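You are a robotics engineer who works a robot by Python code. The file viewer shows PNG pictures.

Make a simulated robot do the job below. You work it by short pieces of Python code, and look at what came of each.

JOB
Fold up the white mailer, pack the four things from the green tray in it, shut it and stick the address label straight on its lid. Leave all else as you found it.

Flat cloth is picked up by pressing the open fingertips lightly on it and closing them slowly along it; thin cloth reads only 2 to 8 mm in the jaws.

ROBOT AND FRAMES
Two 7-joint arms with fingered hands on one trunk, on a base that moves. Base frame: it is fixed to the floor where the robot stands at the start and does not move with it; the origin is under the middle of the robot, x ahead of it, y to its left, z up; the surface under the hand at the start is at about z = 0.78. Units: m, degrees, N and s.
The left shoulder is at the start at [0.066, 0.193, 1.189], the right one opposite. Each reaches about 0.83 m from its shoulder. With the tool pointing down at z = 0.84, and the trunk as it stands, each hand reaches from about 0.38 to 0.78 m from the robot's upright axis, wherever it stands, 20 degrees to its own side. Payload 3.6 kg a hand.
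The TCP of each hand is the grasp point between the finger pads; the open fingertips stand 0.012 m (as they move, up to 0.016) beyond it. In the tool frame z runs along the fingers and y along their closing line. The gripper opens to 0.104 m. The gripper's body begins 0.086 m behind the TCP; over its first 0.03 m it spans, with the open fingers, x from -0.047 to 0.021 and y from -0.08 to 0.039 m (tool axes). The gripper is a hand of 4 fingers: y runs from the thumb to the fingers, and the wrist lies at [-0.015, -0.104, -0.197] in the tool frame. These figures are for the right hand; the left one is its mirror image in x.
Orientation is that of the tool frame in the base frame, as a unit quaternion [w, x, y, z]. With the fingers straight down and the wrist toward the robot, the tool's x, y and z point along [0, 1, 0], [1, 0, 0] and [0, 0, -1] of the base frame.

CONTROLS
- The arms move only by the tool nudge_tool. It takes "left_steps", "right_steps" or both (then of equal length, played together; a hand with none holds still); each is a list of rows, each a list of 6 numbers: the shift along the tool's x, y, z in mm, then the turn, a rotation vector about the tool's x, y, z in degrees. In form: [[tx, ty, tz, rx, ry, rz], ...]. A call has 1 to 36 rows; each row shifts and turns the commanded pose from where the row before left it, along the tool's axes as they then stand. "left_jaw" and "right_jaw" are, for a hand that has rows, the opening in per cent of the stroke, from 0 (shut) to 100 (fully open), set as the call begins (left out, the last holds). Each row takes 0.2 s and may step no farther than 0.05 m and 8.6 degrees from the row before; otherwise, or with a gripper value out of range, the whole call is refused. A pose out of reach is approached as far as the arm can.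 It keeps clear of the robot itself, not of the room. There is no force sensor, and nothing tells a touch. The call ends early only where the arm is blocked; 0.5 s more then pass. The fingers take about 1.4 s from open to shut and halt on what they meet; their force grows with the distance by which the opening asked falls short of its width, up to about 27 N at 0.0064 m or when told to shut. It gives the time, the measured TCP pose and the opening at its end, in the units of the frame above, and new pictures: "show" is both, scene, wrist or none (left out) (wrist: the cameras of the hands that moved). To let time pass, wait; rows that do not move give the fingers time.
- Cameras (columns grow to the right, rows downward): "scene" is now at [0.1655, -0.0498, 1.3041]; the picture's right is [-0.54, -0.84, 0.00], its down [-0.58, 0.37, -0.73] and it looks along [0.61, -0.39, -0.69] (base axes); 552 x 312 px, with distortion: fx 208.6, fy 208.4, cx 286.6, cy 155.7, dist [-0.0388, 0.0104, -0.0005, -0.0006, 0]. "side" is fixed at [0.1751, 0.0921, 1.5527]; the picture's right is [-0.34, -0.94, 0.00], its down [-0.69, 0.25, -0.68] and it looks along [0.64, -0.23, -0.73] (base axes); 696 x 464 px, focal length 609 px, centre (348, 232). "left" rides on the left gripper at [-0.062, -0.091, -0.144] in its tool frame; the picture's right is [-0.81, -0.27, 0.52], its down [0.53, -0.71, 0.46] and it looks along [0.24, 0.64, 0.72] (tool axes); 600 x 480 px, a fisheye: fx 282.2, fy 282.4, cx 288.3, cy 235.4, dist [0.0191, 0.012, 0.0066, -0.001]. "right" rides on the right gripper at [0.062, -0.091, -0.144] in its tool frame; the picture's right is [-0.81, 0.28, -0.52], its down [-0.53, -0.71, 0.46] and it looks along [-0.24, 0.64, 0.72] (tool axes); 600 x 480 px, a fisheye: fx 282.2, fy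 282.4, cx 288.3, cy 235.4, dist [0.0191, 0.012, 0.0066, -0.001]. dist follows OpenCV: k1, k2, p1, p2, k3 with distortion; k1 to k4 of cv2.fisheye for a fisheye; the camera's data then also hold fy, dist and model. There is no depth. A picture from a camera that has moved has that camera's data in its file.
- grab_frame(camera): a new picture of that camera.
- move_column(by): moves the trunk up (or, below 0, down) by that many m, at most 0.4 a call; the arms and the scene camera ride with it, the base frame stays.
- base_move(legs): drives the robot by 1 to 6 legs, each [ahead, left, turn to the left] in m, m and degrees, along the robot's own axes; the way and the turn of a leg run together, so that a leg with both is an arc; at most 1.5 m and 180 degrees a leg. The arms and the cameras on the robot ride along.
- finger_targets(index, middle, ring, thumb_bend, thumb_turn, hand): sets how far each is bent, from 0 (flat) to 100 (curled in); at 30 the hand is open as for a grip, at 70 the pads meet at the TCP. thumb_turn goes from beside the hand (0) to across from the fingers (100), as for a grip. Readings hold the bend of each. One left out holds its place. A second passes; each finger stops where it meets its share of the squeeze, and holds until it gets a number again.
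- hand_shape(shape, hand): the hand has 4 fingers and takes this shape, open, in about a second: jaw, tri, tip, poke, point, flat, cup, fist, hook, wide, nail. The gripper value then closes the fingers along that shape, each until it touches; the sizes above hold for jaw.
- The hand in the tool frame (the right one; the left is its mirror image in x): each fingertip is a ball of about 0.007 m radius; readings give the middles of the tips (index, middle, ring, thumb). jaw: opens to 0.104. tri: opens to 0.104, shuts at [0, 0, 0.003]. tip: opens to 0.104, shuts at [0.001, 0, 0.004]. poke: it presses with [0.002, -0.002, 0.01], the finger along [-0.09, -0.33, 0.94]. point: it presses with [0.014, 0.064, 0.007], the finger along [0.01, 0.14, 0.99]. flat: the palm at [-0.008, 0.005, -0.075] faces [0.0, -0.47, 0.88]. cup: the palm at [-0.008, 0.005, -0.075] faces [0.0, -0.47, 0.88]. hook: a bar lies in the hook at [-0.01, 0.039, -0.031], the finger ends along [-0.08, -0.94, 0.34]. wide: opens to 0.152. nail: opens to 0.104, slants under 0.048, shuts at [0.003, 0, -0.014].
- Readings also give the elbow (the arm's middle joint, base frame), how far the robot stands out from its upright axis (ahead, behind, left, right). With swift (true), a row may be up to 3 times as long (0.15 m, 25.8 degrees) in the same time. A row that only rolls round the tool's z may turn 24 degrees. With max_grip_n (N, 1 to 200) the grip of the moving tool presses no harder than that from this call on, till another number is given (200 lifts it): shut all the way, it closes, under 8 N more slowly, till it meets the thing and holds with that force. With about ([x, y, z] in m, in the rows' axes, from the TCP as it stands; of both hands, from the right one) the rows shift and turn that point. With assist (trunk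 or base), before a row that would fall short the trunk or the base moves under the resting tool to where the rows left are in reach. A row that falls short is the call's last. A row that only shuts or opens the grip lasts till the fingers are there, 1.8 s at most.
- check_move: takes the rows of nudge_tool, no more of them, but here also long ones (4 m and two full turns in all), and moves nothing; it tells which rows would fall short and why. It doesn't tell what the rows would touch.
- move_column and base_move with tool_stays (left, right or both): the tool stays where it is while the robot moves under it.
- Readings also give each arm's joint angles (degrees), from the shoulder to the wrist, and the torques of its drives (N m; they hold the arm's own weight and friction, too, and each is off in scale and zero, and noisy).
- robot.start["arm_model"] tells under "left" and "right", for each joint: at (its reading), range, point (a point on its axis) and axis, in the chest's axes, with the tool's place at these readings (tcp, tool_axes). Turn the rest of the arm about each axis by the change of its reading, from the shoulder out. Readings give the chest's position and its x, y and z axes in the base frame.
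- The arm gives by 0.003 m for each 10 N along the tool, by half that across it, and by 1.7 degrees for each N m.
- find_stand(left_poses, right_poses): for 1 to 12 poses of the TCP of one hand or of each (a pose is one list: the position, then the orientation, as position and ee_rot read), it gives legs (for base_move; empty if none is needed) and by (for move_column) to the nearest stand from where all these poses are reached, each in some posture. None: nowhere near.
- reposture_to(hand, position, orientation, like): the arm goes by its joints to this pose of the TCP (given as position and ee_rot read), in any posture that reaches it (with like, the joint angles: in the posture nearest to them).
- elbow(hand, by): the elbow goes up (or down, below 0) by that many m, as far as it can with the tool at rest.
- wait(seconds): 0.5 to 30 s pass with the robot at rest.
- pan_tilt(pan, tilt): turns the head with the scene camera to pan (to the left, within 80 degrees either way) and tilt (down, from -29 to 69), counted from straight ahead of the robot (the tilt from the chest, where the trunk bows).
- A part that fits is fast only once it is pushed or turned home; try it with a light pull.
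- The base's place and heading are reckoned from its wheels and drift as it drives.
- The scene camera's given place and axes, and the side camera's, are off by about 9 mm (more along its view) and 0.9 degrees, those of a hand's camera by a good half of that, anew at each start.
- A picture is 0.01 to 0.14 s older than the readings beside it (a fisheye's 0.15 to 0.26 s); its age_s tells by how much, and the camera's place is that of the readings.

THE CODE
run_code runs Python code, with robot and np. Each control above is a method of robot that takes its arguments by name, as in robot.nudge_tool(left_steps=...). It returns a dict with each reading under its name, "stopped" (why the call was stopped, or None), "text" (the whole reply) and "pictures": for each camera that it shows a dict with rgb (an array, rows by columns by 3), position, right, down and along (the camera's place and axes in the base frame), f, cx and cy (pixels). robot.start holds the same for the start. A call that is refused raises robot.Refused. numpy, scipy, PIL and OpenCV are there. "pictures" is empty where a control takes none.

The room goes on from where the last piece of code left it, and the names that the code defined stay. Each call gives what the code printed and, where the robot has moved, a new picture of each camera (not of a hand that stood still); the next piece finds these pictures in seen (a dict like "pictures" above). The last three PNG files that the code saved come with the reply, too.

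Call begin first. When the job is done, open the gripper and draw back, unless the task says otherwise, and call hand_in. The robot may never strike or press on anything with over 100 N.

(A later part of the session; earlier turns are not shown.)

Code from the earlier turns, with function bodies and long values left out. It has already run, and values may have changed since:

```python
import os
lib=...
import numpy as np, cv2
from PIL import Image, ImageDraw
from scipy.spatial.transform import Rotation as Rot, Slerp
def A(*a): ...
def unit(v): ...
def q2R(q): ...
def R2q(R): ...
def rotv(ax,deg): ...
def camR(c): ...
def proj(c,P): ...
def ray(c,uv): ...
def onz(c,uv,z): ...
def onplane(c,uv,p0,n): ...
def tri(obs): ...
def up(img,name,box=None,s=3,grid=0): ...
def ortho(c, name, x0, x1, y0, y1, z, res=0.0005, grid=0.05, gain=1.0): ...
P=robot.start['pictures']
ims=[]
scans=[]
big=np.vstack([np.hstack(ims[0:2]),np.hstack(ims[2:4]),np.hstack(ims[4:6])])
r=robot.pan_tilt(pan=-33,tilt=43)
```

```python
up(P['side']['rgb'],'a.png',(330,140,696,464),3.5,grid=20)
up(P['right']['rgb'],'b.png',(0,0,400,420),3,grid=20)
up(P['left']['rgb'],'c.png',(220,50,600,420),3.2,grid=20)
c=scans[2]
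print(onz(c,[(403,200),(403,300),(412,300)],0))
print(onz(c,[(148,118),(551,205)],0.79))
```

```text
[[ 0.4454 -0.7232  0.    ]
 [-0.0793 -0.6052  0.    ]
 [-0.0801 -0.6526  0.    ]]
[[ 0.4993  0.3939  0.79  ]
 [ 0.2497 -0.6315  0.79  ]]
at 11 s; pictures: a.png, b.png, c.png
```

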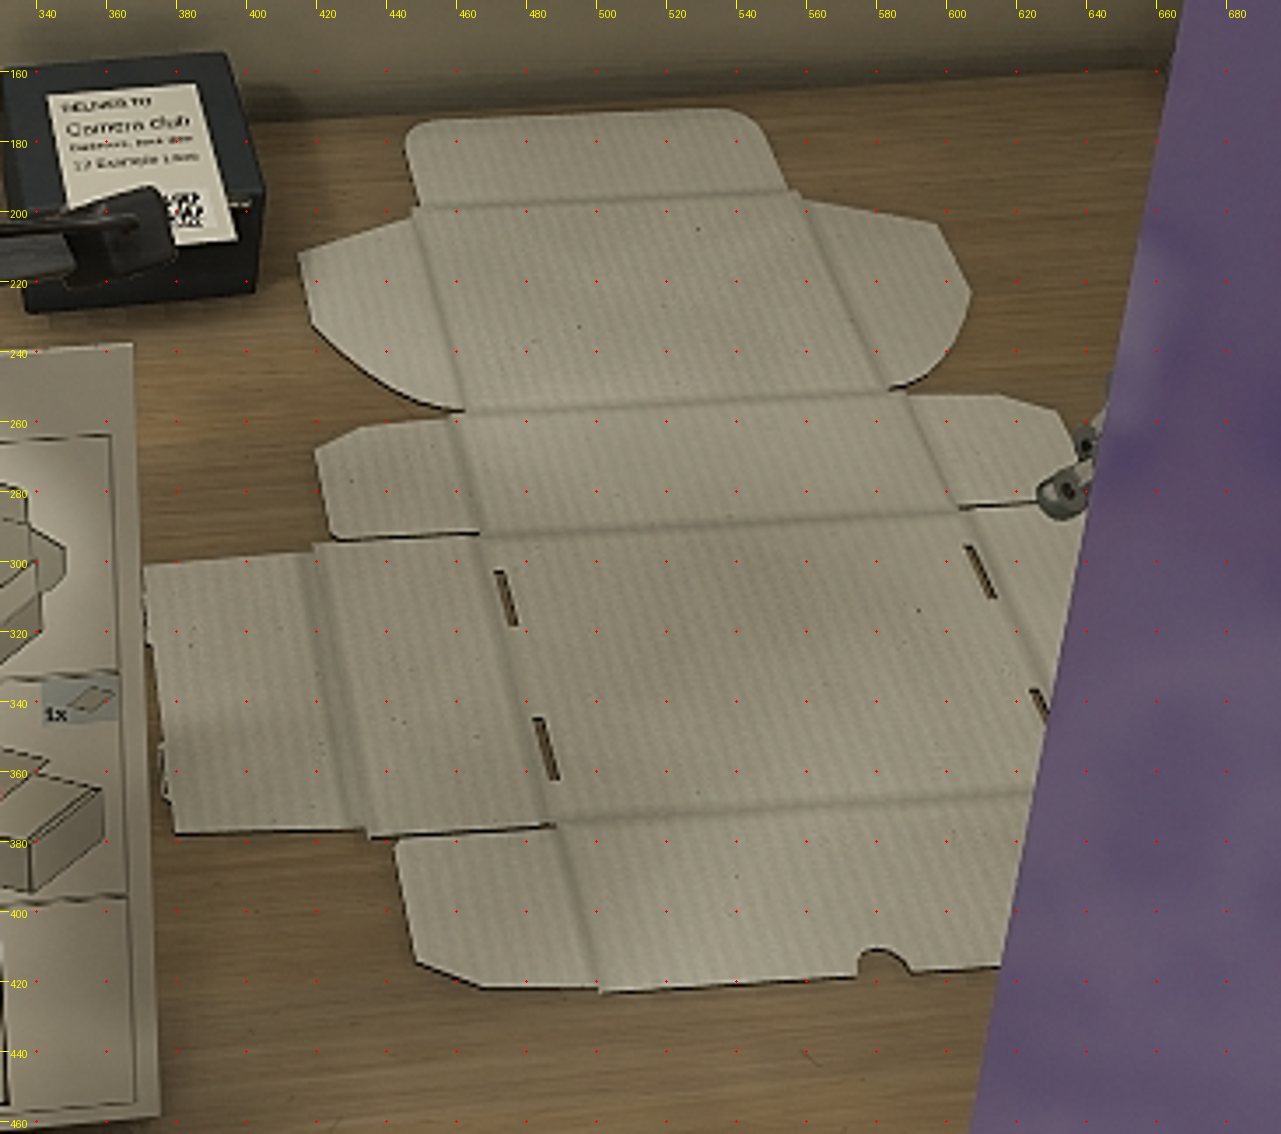

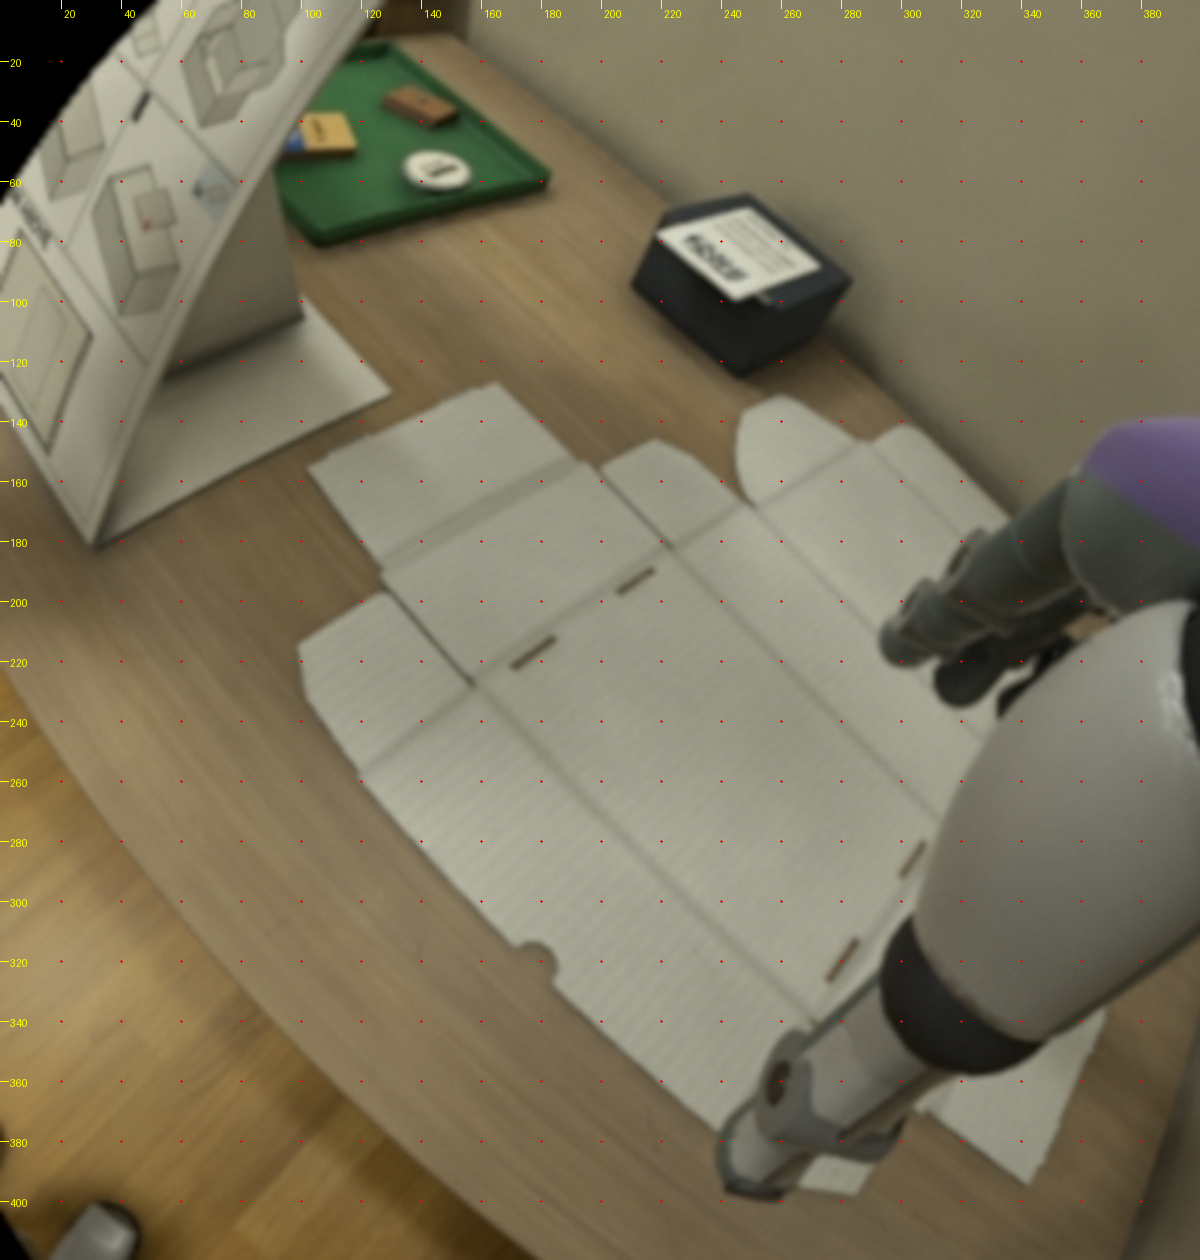

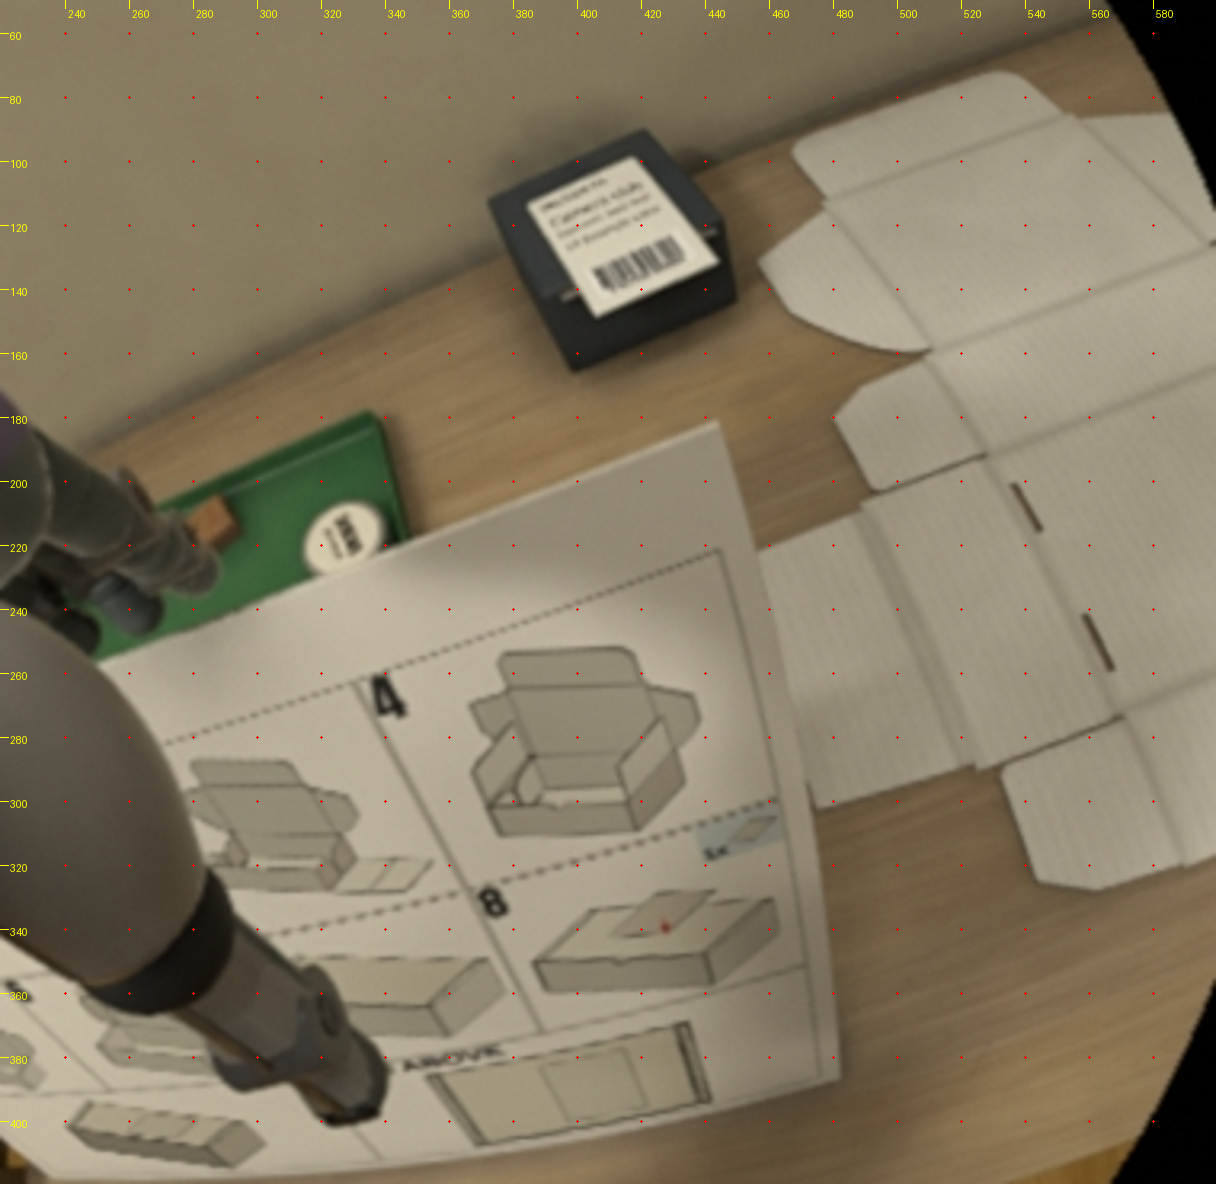

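```python
S,Rr,L=P['side'],P['right'],P['left']
def f(px,py,box,s): return (box[0]+px/s-.5, box[1]+py/s-.5)
fs=lambda x,y:f(x,y,(330,140),3.5); fr=lambda x,y:f(x,y,(0,0),3); fl=lambda x,y:f(x,y,(220,50),3.2)
pts={'slotLB':(fs(506,598),fr(636,581),fl(1027,507)),
'slotLF':(fs(546,749),fr(533,653),fl(1098,642)),
'cornLF':(fs(555,825),fr(474,686),fl(1124,716)),
'cornLB':(fs(481,534),fr(673,548),fl(987,455)),
'lidLB':(fs(465,410),fr(757,508),fl(931,350)),
'innerLF':(fs(175,833),fr(307,467),fl(817,808)),
'cardBR':(fs(160,1116),fr(93,548),fl(840,1078)),
'labFR':(fs(237,241),fr(735,300),fl(719,262)),
'labBR':(fs(196,85),fr(820,267),fl(635,156)),
'labBL':(fs(49,96),fr(744,207),fl(527,205)),
'blkFRb':(fs(255,292),fr(742,377),fl(737,300)),
'blkBRt':(fs(227,53),fr(852,282),fl(644,128)),
}
for k,(a,b,c) in pts.items():
    print(k,tri([(S,a),(Rr,b),(L,c)]),tri([(Rr,b),(L,c)]))
print('cardTR',tri([(S,fs(133,343)),(L,fl(718,421))]))
print('labFL',tri([(Rr,fr(657,237)),(L,fl(597,318))]))
print('trayBR',tri([(Rr,fr(549,175)),(L,fl(372,410))]))
print('disc',tri([(Rr,fr(437,168)),(L,fl(345,540))]))
```

```text
slotLB (array([ 0.6224, -0.2828,  0.7973]), [0.0138, 0.0051, 0.0095]) (array([ 0.6197, -0.2875,  0.8066]), [0.0007, 0.0007])
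slotLF (array([ 0.5497, -0.2624,  0.7949]), [0.0123, 0.003, 0.0099]) (array([ 0.5475, -0.2667,  0.8047]), [0.0017, 0.0017])
cornLF (array([ 0.5165, -0.2487,  0.7945]), [0.0117, 0.0022, 0.01]) (array([ 0.5143, -0.2532,  0.8045]), [0.0019, 0.0019])
cornLB (array([ 0.6571, -0.2884,  0.798 ]), [0.0139, 0.006, 0.0088]) (array([ 0.6544, -0.2931,  0.8068]), [0.0001, 0.0001])
lidLB (array([ 0.7252, -0.3153,  0.7985]), [0.0147, 0.0075, 0.008]) (array([ 0.7232, -0.3203,  0.8061]), [0.0009, 0.0009])
innerLF (array([ 0.5648, -0.103 ,  0.7969]), [0.0115, 0.0027, 0.0114]) (array([ 0.5615, -0.1102,  0.8102]), [0.0028, 0.0028])
cardBR (array([ 0.4586, -0.0541,  0.7961]), [0.0092, 0.0026, 0.011]) (array([ 0.4576, -0.0621,  0.8087]), [0.0039, 0.0039])
labFR (array([ 0.7976, -0.2259,  0.8724]), [0.0151, 0.0076, 0.0085]) (array([ 0.7939, -0.2319,  0.88  ]), [0.001, 0.001])
labBR (array([ 0.901 , -0.249 ,  0.8756]), [0.0165, 0.0086, 0.0086]) (array([ 0.8974, -0.2555,  0.8826]), [0.0013, 0.0013])
labBL (array([ 0.9144, -0.1761,  0.8772]), [0.0145, 0.0063, 0.0091]) (array([ 0.9075, -0.1823,  0.8855]), [0.0003, 0.0003])
blkFRb (array([ 0.8258, -0.2522,  0.8041]), [0.0167, 0.0091, 0.0086]) (array([ 0.8222, -0.2582,  0.8131]), [0.0017, 0.0017])
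blkBRt (array([ 0.9231, -0.2739,  0.8711]), [0.0158, 0.0077, 0.0083]) (array([ 0.9213, -0.2801,  0.8769]), [0.0004, 0.0004])
cardTR (array([ 0.5733, -0.0782,  1.0847]), [0.0082, 0.0082])
labFL (array([ 0.8094, -0.1619,  0.8787]), [0.0013, 0.0013])
trayBR (array([ 0.8874, -0.036 ,  0.8337]), [0.0013, 0.0013])
disc (array([0.812 , 0.0162, 0.8358]), [0.0007, 0.0007])
at 11 s; pictures: none, as the robot has not moved
```

```python
lib2 = r'''
ST={'r':None}; CMD={}
def upd(r):
    ST['r']=r
    if r.get('stopped'): print('STOPPED:',r['stopped'])
    return r
def pose(h,r=None):
    r=r or ST['r']; return A(r[h+'_position']), q2R(r[h+'_ee_rot'])
def sync(h=None):
    for k in ([h] if h else ['left','right']): CMD[k]=pose(k)
def interp(p0,R0,p1,R1,n):
    rv=Rot.from_matrix(R0.T@R1).as_rotvec()
    return [(p0+(p1-p0)*i/n, R0@Rot.from_rotvec(rv*i/n).as_matrix()) for i in range(1,n+1)]
def nsteps(p0,R0,p1,R1,ds,da):
    ang=np.degrees(np.linalg.norm(Rot.from_matrix(R0.T@R1).as_rotvec()))
    return max(1,int(np.ceil(max(np.linalg.norm(p1-p0)/ds,ang/da)-1e-6)))
def densify(start,wps,ds=0.02,da=6):
    out=[]; p0,R0=start
    for p1,R1 in wps:
        p1=A(p1); R1=R0 if R1 is None else R1
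        out+=interp(p0,R0,p1,R1,nsteps(p0,R0,p1,R1,ds,da)); p0,R0=p1,R1
    return out
def torows(start,ps):
    rows=[]; p0,R0=start
    for p,R in ps:
        rows.append([float(x) for x in np.r_[R0.T@(p-p0)*1000, np.degrees(Rot.from_matrix(R0.T@R).as_rotvec())]]); p0,R0=p,R
    return rows
def play(L=None,R=None,lj=None,rj=None,show=None,**kw):
    seqs={h:s for h,s in (('left',L),('right',R)) if s}
    n=max(len(s) for s in seqs.values())
    for h in seqs: seqs[h]=list(seqs[h])+[seqs[h][-1]]*(n-len(seqs[h]))
    for i in range(0,n,36):
        a=dict(kw)
        for h,s in seqs.items(): a[h+'_steps']=torows(CMD[h],s[i:i+36])
        if i==0:
            if lj is not None: a['left_jaw']=lj
            if rj is not None: a['right_jaw']=rj
        if show and i+36>=n: a['show']=show
        r=upd(robot.nudge_tool(**a))
        for h,s in seqs.items(): CMD[h]=s[i:i+36][-1]
        if r.get('stopped'):
            for h in seqs: sync(h)
            break
    return r
def go(h,wps,ds=0.02,da=6,jaw=None,**kw):
    ps=densify(CMD[h],wps,ds,da)
    return play(L=ps,lj=jaw,**kw) if h=='left' else play(R=ps,rj=jaw,**kw)
def err(h):
    p,R=pose(h); pc,Rc=CMD[h]
    return (p-pc)*1000, np.degrees(Rot.from_matrix(R@Rc.T).as_rotvec())
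def chk(h,wps,ds=0.05,da=8.5):
    ps=[]; R0=CMD[h][1]
    for p,R in wps:
        R0=R0 if R is None else R; ps.append((A(p),R0))
    r=robot.check_move(**{h+'_steps':torows(CMD[h],ps)}); return r
# arm model
AM=robot.start['arm_model']
def chest(r=None):
    r=r or ST['r']; return A(r['chest position']), A(r['chest axes']).T
def fk(h,q,ch=None):
    m=AM[h]; cp,cR=ch or chest(); R=np.eye(3); t=np.zeros(3); pts=[]; axs=[]
    for i in range(7):
        p=A(m['point'][i]); ax=unit(m['axis'][i]); Ri=Rot.from_rotvec(ax*np.radians(q[i]-m['at'][i])).as_matrix()
        pts.append(cp+cR@(R@p+t)); axs.append(cR@R@ax)
        t=R@(p-Ri@p)+t; R=R@Ri
    return cp+cR@(R@A(m['tcp'])+t), cR@R@A(m['tool_axes']).T, np.array(pts), np.array(axs)
'''
open('lib2.py','w').write(lib2); exec(lib2)
upd(robot.wait(seconds=0.5)); sync()
for h in ('left','right'):
    p,R,pts,axs=fk(h,ST['r'][h+'_joint angles']); print(h,p,pose(h)[0]); print(R); print(pts)
p,R=CMD['left']
r=chk('left',[(p+A(0,0,0.09),R),(A(0.42,0.1,1.18),R),(A(0.35,0.35,1.15),R)]); print(r['text'])
r=go('left',[(p+A(0,0,0.08),R)],ds=0.015); print(r['text']); print(err('left'))
```

```text
left [0.5812 0.0281 1.0744] [0.581  0.0279 1.0751]
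[[-0.0006  1.     -0.0015]
 [ 1.      0.0006  0.0004]
 [ 0.0004 -0.0015 -1.    ]]
[[0.0661 0.1245 1.1888]
 [0.0661 0.1925 1.1888]
 [0.1502 0.2075 1.1503]
 [0.3582 0.2241 1.0799]
 [0.4148 0.168  1.1346]
 [0.4771 0.043  1.2718]
 [0.5102 0.043  1.2279]]
right [ 0.4098 -0.3795  1.018 ] [ 0.4089 -0.3795  1.0169]
[[ 0.0004  0.9999  0.0009]
 [ 1.     -0.0004 -0.0002]
 [-0.0002  0.0009 -0.9999]]
[[ 0.0661 -0.1247  1.1888]
 [ 0.0661 -0.1927  1.1888]
 [ 0.0739 -0.2456  1.2656]
 [ 0.1163 -0.3812  1.434 ]
 [ 0.1883 -0.3993  1.3721]
 [ 0.3052 -0.3945  1.2151]
 [ 0.3384 -0.3945  1.1712]]
every row is in reach
left fingertips at the last pose, as now bent (base frame): [[0.408, 0.344, 1.146], [0.409, 0.361, 1.145], [0.41, 0.378, 1.149], [0.291, 0.35, 1.147]]
time: 13.3
left_position: [0.5809, 0.0285, 1.1555]
left_ee_rot: [0.0, 0.707, 0.707, 0.0]
left_width: 0.1036
left_shape: jaw
left_bend: [30.0, 30.0, 30.0, 30.0, 97.0]
left_fingertips: [[-0.0056, 0.0577, 0.0032], [0.0111, 0.0586, 0.0034], [0.0282, 0.0601, 0.0], [-0.0002, -0.0594, 0.0019]]
left_joint angles: [113.6, 16.1, -53.6, 89.5, 49.3, -107.9, 54.0]
left_joint torques: [17.07, 0.29, 6.82, 1.72, -0.63, 0.51, -0.12]
left_elbow: [0.3728, 0.257, 1.1867]
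right_position: [0.4089, -0.3793, 1.0171]
right_ee_rot: [0.0, 0.708, 0.707, 0.0]
right_width: 0.1032
right_shape: jaw
right_bend: [30.0, 30.0, 30.0, 30.0, 97.0]
right_fingertips: [[0.0066, 0.0582, 0.0036], [-0.0104, 0.0597, 0.0049], [-0.0275, 0.0584, 0.0], [0.0004, -0.0591, 0.003]]
right_joint angles: [21.2, 146.2, -30.7, 128.6, 30.8, -0.9, 104.8]
right_joint torques: [5.04, 8.73, 3.44, -4.95, -0.04, -0.17, 0.11]
right_elbow: [0.1115, -0.3772, 1.432]
left joints allow a turn about the tool's z of: [110.0, -90.0]
trunk travel left (down, up): [-0.421, 0.115]
robot x, y, heading: [0.0015, 0.0011, 0.0]
stands out: [0.657, 0.26, 0.331, 0.469]
chest position: [0.0489, 0.0009, 1.1947]
chest axes: [[0.8939, 0.0, -0.4483], [0.0, 1.0, 0.0], [0.4483, 0.0, 0.8939]]
head pan, tilt: [-33.0, 43.0]
(array([-0.1,  0.6,  0.4]), array([0., 0., 0.]))
at 13 s; pictures: scene, left, side
```

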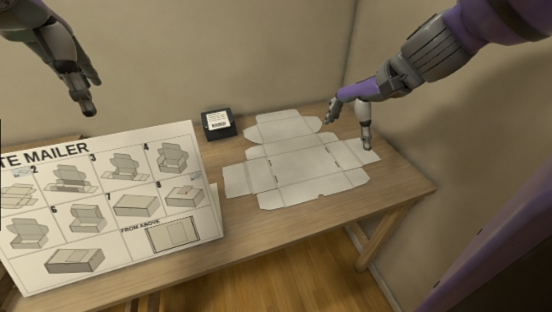

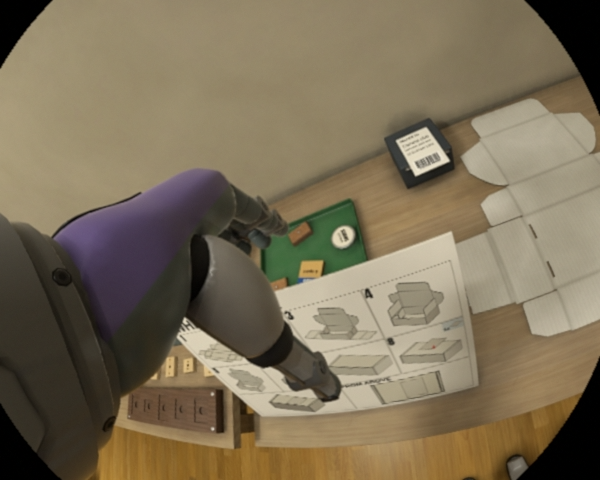

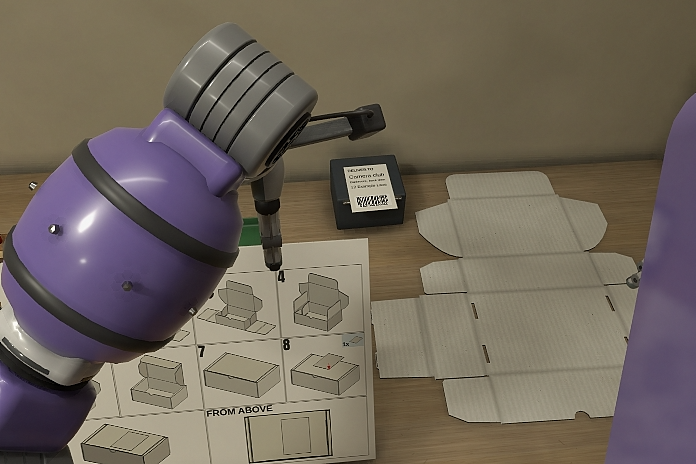

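```python
SHOTS={'S0':P['side'],'R0':P['right'],'L0':P['left'],'C0':P['scene'],'L1':seen['left']}
p,R=CMD['left']
wp=[(A(0.62,0.12,1.17),R),(A(0.55,0.42,1.19),R)]
print(chk('left',wp)['text'])
r=go('left',wp[:1],ds=0.02); robot.wait(seconds=0.5); SHOTS['L2']=robot.grab_frame(camera='left')['pictures']['left']
r=go('left',wp[1:],ds=0.025); print(r['left_joint angles'],r['left_elbow'],err('left'))
robot.wait(seconds=0.5)
SHOTS['S1']=robot.grab_frame(camera='side')['pictures']['side']
up(SHOTS['S1']['rgb'],'a.png',(0,230,390,464),4)
up(SHOTS['L2']['rgb'],'b.png',(200,100,500,380),4,grid=20)
```

```text
every row is in reach
left fingertips at the last pose, as now bent (base frame): [[0.608, 0.414, 1.186], [0.609, 0.431, 1.185], [0.61, 0.448, 1.189], [0.491, 0.42, 1.187]]
[110.3, 61.8, -39.7, 81.8, 69.7, -97.2, 10.1] [0.2336, 0.4592, 1.1916] (array([-0.7,  0.4, -1.9]), array([0., 0., 0.]))
at 19 s; pictures: scene, left, side, a.png, b.png
```

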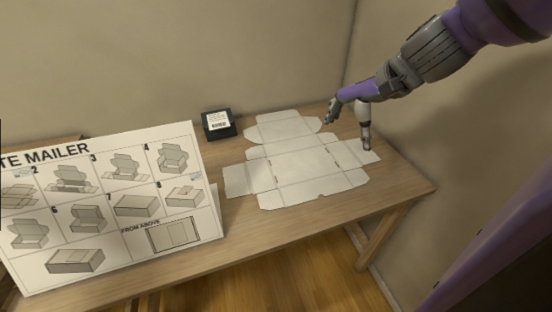

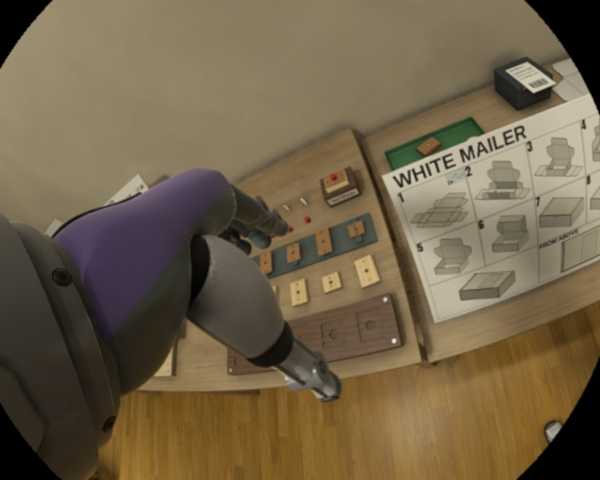

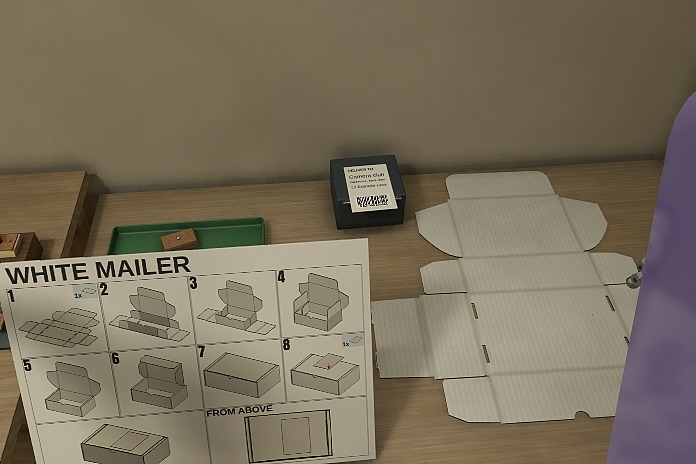

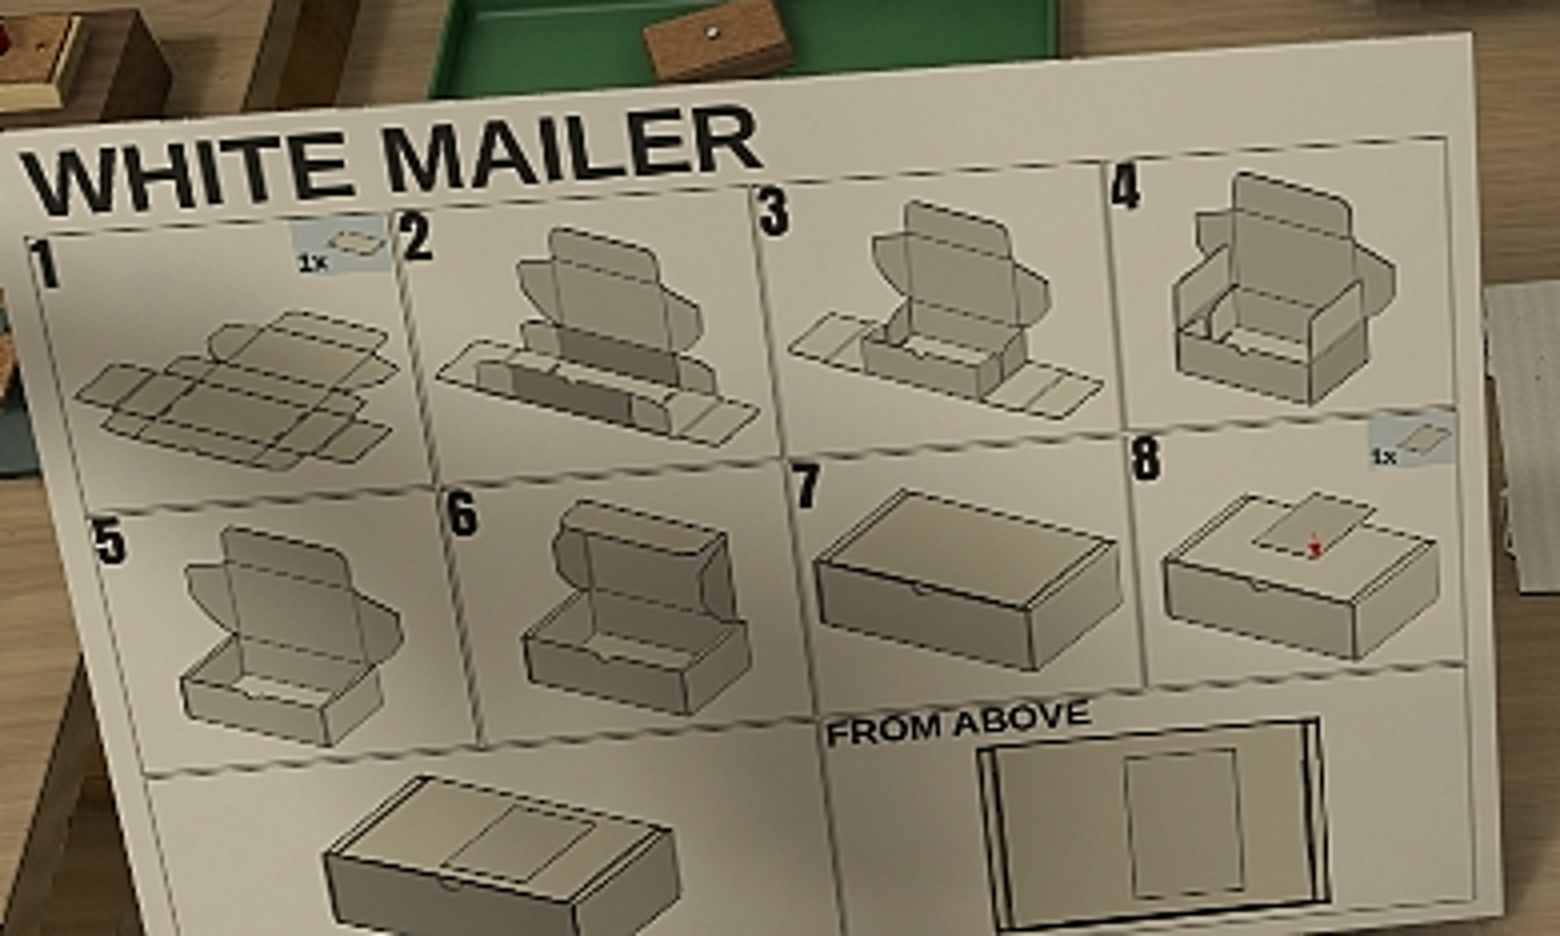

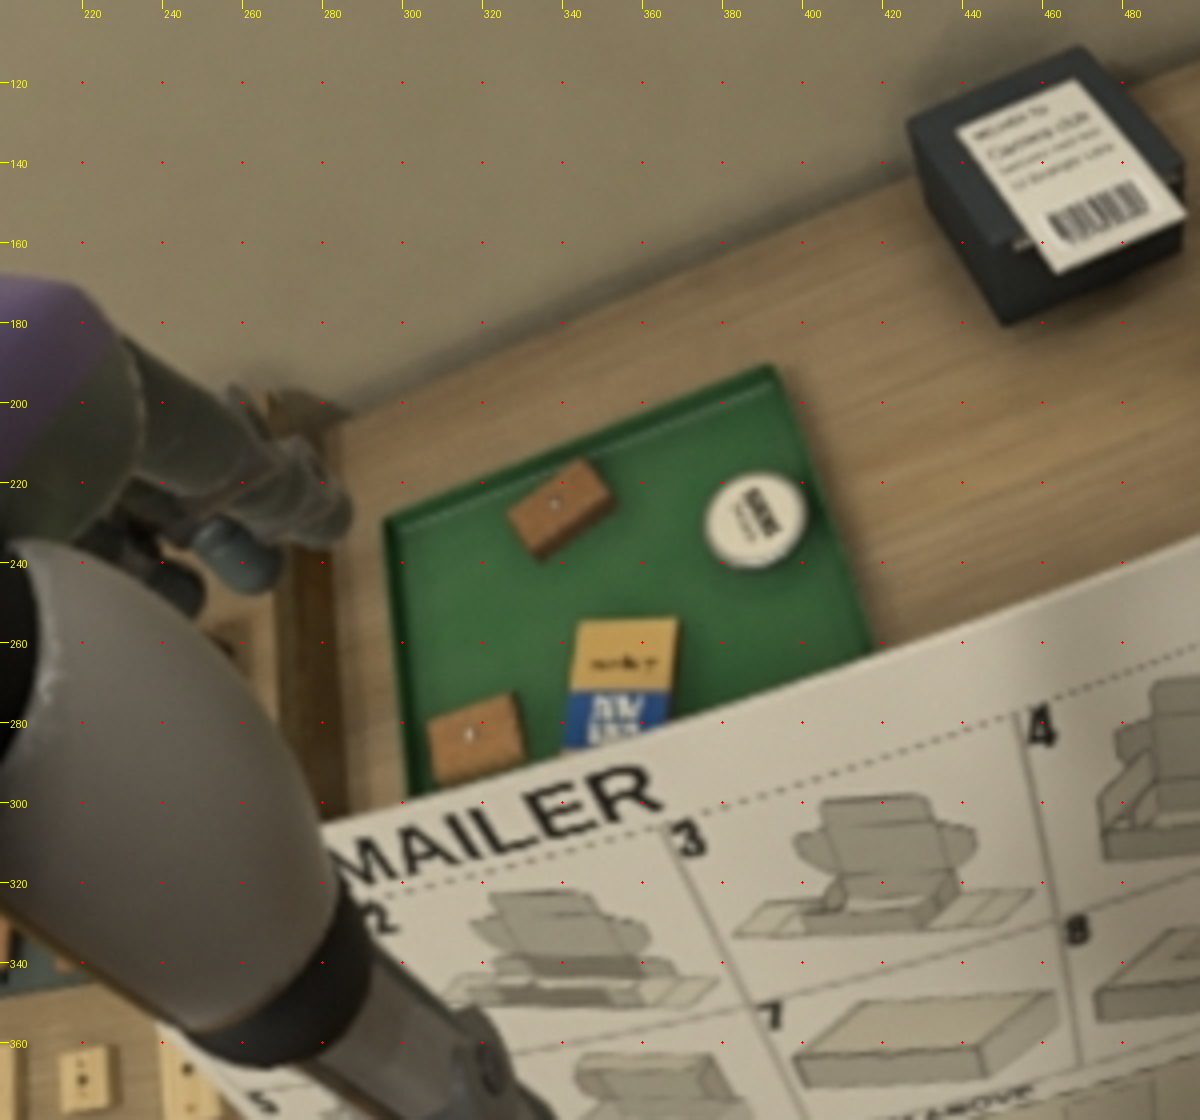

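```python
lib3 = r'''
from scipy.optimize import least_squares
LIM=np.array(AM['left']['range'])
def ikres(h,q,p,R,ch):
    pp,RR,pts,axs=fk(h,q,ch)
    return np.r_[(pp-p)*1000, np.degrees(Rot.from_matrix(RR@R.T).as_rotvec())*3], pts, axs, pp
def ik(h,p,R,q0,ch=None,qref=None,w=0.0,margin=3,it=60):
    ch=ch or chest(); q=np.array(q0,float); lo=LIM[:,0]+margin; hi=LIM[:,1]-margin; q=np.clip(q,lo,hi)
    for k in range(it):
        e,pts,axs,pp=ikres(h,q,p,R,ch)
        J=np.zeros((6,7))
        for i in range(7):
            J[:3,i]=np.cross(axs[i],pp-pts[i])*1000*np.pi/180; J[3:,i]=axs[i]*3
        act=np.ones(7,bool)
        for rep in range(3):
            Jm=J*act; Ji=Jm.T@np.linalg.inv(Jm@Jm.T+0.05*np.eye(6)); dq=-Ji@e
            if qref is not None and k<it-10: dq+=(np.eye(7)-Ji@Jm)@((A(qref)-q)*w*act)
            bad=((q<=lo+1e-6)&(dq<0))|((q>=hi-1e-6)&(dq>0))
            if not (bad&act).any(): break
            act&=~bad
        m=np.abs(dq).max()
        if m>15: dq*=15/m
        q=np.clip(q+dq,lo,hi)
        if m<0.02: break
    e,pts,axs,pp=ikres(h,q,p,R,ch)
    return q,np.linalg.norm(e),pts
def iks(h,p,R,n=25,ch=None,seed=0):
    rg=np.random.default_rng(seed); out=[]
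    for i in range(n):
        q0=LIM[:,0]+(LIM[:,1]-LIM[:,0])*(0.15+0.7*rg.random(7))
        q,e,pts=ik(h,p,R,q0,ch)
        if e<1: out.append((q,pts))
    out.sort(key=lambda a:a[1][3][2]); return out
TH=np.radians(-14.0)
def setT(deg):
    global TH,TU,TV,TR
    TH=np.radians(deg); TU=A(np.cos(TH),np.sin(TH),0); TV=A(-np.sin(TH),np.cos(TH),0); TR=np.stack([TU,TV,A(0,0,1)],1)
setT(-14)
def T2W(*p): return A(*p)@TR.T
def W2T(p): return np.array(p)@TR
RD=np.array([[0,1,0],[1,0,0],[0,0,-1.]])
def Rz(d): return rotv((0,0,1),d)
def Ry(d): return rotv((0,1,0),d)
def Rx(d): return rotv((1,0,0),d)
def status():
    r=ST['r']
    for h in ('left','right'):
        e=err(h); print(h,'T',W2T(r[h+'_position']),'q',r[h+'_joint angles'],'elbowT',W2T(r[h+'_elbow']),'err',e[0].round(1),e[1].round(1),'w',r[h+'_width'])
def grab(*cams):
    return [robot.grab_frame(camera=c)['pictures'][c] for c in cams]
'''
open('lib3.py','w').write(lib3); exec(lib3)
for q,pts in iks('right',T2W(0.52,-0.25,0.95),TR@RD,n=30): print(q.round(0),W2T(pts[3]),W2T(pts[5]))
```

```text
[  38.   30.   21.  127.   28. -107.   12.] [ 0.2265 -0.3093  0.9325] [ 0.4156 -0.265   1.1472]
[  66.  -12.   48.  127.  -17. -112.  -45.] [ 0.3044 -0.0736  0.9606] [ 0.4156 -0.265   1.1472]
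[  66.  -12.   48.  127.  -17. -112.  -45.] [ 0.3044 -0.0736  0.9606] [ 0.4156 -0.265   1.1472]
[  32.   43.   16.  127. -143.   99. -156.] [ 0.2127 -0.3681  0.9683] [ 0.4156 -0.265   1.1472]
[  31.   46.   15.  127. -141.   97. -153.] [ 0.2104 -0.3796  0.9782] [ 0.4156 -0.265   1.1472]
[ 31.  47.  15. 127.  39. -96.  28.] [ 0.2096 -0.3837  0.982 ] [ 0.4156 -0.265   1.1472]
[ 30.  49.  14. 127.  40. -95.  30.] [ 0.2082 -0.3914  0.9896] [ 0.4156 -0.265   1.1472]
[ 74. -18.  56. 127. 155. 108. 124.] [ 0.3198 -0.0386  0.9942] [ 0.4156 -0.265   1.1472]
[ 10.  86.  11. 127.  53. -65.  57.] [ 0.2077 -0.4659  1.1631] [ 0.4156 -0.265   1.1472]
[ 143.   91. -124.  127.   53.  -62.   60.] [ 0.2101 -0.466   1.1814] [ 0.4156 -0.265   1.1472]
[-47.  89.  66. 127.  53. -62.  60.] [ 0.2102 -0.466   1.1823] [ 0.4156 -0.265   1.1472]
[-48.  89.  66. 127.  53. -62.  60.] [ 0.2102 -0.466   1.1823] [ 0.4156 -0.265   1.1472]
[ 125.   91. -107.  127.   53.  -62.   60.] [ 0.2103 -0.466   1.1828] [ 0.4156 -0.265   1.1472]
[ 40.  92. -23. 127.  53. -60.  61.] [ 0.2117 -0.4655  1.1921] [ 0.4156 -0.265   1.1472]
[ 31.  93. -15. 127.  54. -59.  62.] [ 0.2126 -0.4651  1.1979] [ 0.4156 -0.265   1.1472]
[  30.   93.  -14.  127. -126.   59. -118.] [ 0.2127 -0.465   1.1988] [ 0.4156 -0.265   1.1472]
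[ 140.  -20.  121.  127.  -53.  -63. -106.] [ 0.3652 -0.0196  1.2923] [ 0.4156 -0.265   1.1472]
[140. -20. 122. 127. 127.  63.  73.] [ 0.365  -0.0212  1.295 ] [ 0.4156 -0.265   1.1472]
[147. -15. 128. 127. 126.  56.  68.] [ 0.3621 -0.0437  1.3261] [ 0.4156 -0.265   1.1472]
[   3.  140.  -17.  127. -154.   22.  -57.] [ 0.2769 -0.3412  1.3897] [ 0.4156 -0.265   1.1472]
[ 163.    1.  144.  127.  -49.  -37. -133.] [ 0.3424 -0.1355  1.3956] [ 0.4156 -0.265   1.1472]
at 19 s; pictures: none, as the robot has not moved
```

```python
def repost(h,p,R,like=None):
    a=dict(hand=h,position=[float(x) for x in p],orientation=R2q(R))
    if like is not None: a['like']=[float(x) for x in like]
    r=upd(robot.reposture_to(**a)); CMD[h]=(A(p),R); return r
r=repost('right',T2W(0.52,-0.33,0.97),TR@RD,[31,50,14,127,40,-95,30]); status(); print(r['stands out'],r['chest position'])
robot.wait(seconds=0.5)
SHOTS['R1'],SHOTS['S2']=grab('right','side')
```

```text
left T [0.4315 0.5408 1.1879] q [110.0, 61.9, -39.8, 81.9, 69.6, -97.1, 10.1] elbowT [0.112  0.5009 1.1918] err [-0.5  0.4 -2.1] [0. 0. 0.] w 0.1036
right T [ 0.5202 -0.3309  0.9701] q [21.3, 53.5, 29.8, 119.8, 50.2, -90.4, 19.5] elbowT [ 0.1825 -0.4191  1.0127] err [-0.  -0.9  0.1] [-0.1  0.1  0. ] w 0.1036
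[0.626, 0.26, 0.529, 0.528] [0.0472, -0.0003, 1.1969]
at 23 s; pictures: scene, right, side
```

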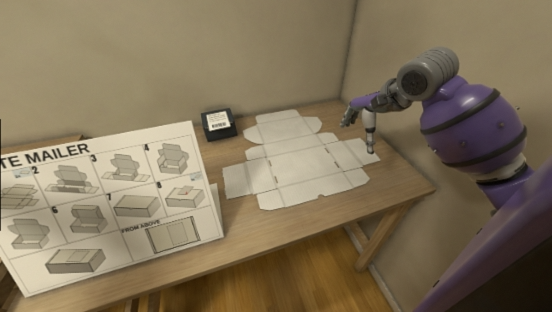

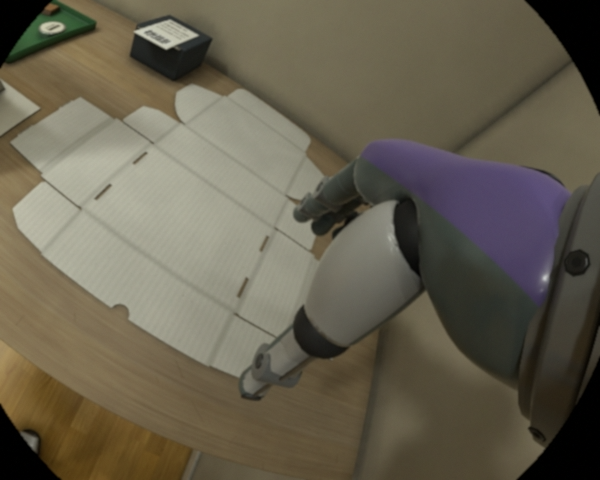

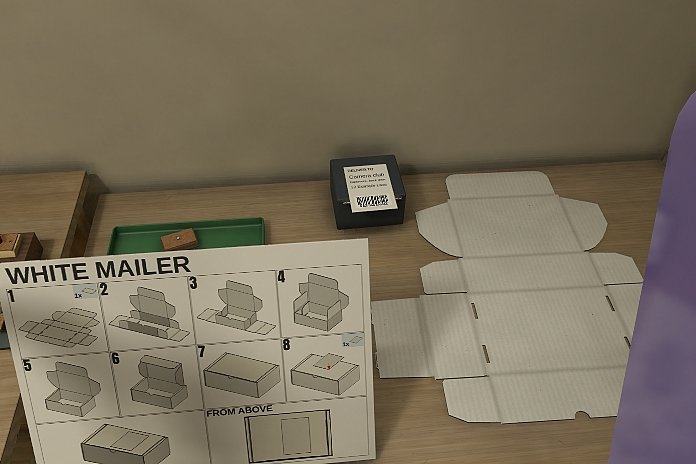

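```python
def shot(name,cam):
    robot.wait(seconds=0.5); r=robot.grab_frame(camera=cam); SHOTS[name]=r['pictures'][cam]; SHOTS[name]['tcp']=pose(cam,r) if cam in('left','right') and cam+'_position' in r else None; return SHOTS[name]
wps=[(T2W(0.55,-0.40,0.90),TR@Rz(25)@RD),
     (T2W(0.66,-0.36,0.90),TR@Ry(10)@RD),
     (T2W(0.60,-0.20,0.88),TR@Rz(10)@RD),
     (T2W(0.50,-0.22,0.88),TR@Ry(-25)@RD),
     (T2W(0.52,-0.38,0.86),TR@Rz(10)@Ry(-45)@RD)]
print(chk('right',wps)['text'])
q=ST['r']['right_joint angles']
for p,R in wps:
    q,e,pts=ik('right',p,R,q); print(q.round(),e,W2T(pts[3]),W2T(pts[5]))
```

```text
every row is in reach
right fingertips at the last pose, as now bent (base frame): [[0.456, -0.491, 0.899], [0.456, -0.509, 0.899], [0.452, -0.525, 0.902], [0.372, -0.492, 0.817]]
[ 21.  56.  28.  91.  70. -75. -26.] 0.00013311536334014508 [ 0.1842 -0.426   1.0212] [ 0.4617 -0.4577  1.0972]
[ 65.  52. -12.  69.  48. -79.   4.] 0.0005934532918245703 [ 0.3084 -0.3718  1.0516] [ 0.5915 -0.375   1.1123]
[ 45.  48. -12. 106.  39. -76.  24.] 0.0008636308503440477 [ 0.2582 -0.3708  0.9971] [ 0.4998 -0.2329  1.0772]
[ -0.  42.   9. 136.   1. -55.  47.] 0.0002947558285725392 [ 0.0847 -0.3943  0.9692] [ 0.322  -0.235   1.0146]
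[-17.  44.  29. 102.   5.  10.  47.] 0.00026357628310460786 [ 0.0373 -0.4222  1.0148] [ 0.3126 -0.4318  0.9256]
at 23 s; pictures: scene, side
```

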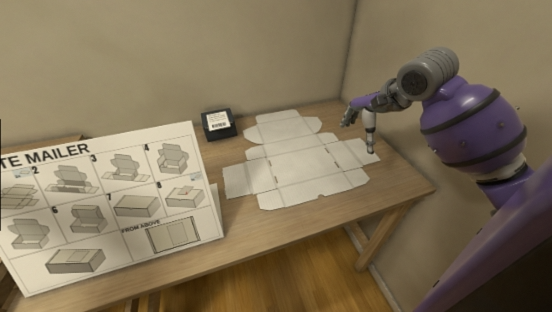

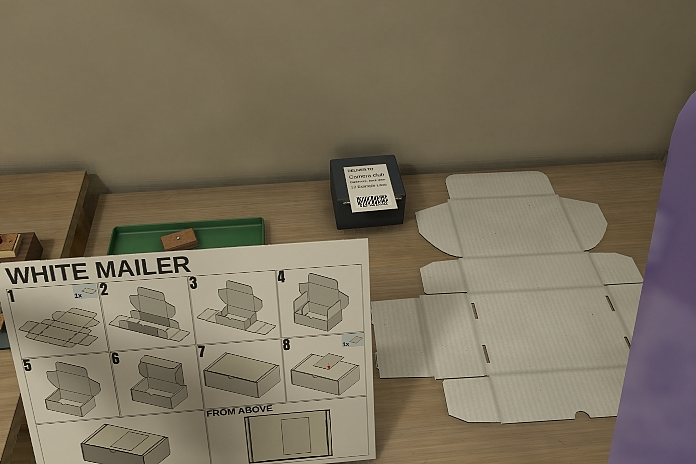

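```python
wps[-1]=(T2W(0.52,-0.36,0.88),wps[-1][1])
for i,w in enumerate(wps):
    r=go('right',[w],ds=0.025,da=7); print(W2T(r['right_elbow']),err('right'))
    if r['stopped']: break
    shot('R%d'%(i+2),'right')
print(robot.grab_frame(camera='right').keys())
big=np.vstack([np.hstack([SHOTS['R2']['rgb'],SHOTS['R3']['rgb']]),np.hstack([SHOTS['R4']['rgb'],SHOTS['R5']['rgb']])])
up(big,'a.png',s=1.4)
up(SHOTS['R6']['rgb'],'b.png',(0,100,420,420),3.5)
```

```text
[ 0.1878 -0.4263  1.0188] (array([ 1.0061, -1.0247, -0.6   ]), array([ 0.1613,  0.0155, -0.2883]))
[ 0.3119 -0.3654  1.0441] (array([-0.8033, -0.6251, -0.6   ]), array([ 0.1744,  0.3599, -0.358 ]))
[ 0.2544 -0.3579  0.9826] (array([-2.1931,  0.2123,  1.3   ]), array([ 0.1619, -0.0057, -0.0503]))
[ 0.0758 -0.3615  0.9437] (array([-1.325,  0.826,  1.4  ]), array([ 0.283 , -0.2341, -0.1662]))
[ 0.0306 -0.4235  1.023 ] (array([-1.0619,  0.9058,  0.3   ]), array([ 0.1535, -0.0081,  0.0292]))
dict_keys(['stopped', 'text', 'taken', 'pictures'])
at 33 s; pictures: scene, right, side, a.png, b.png
```

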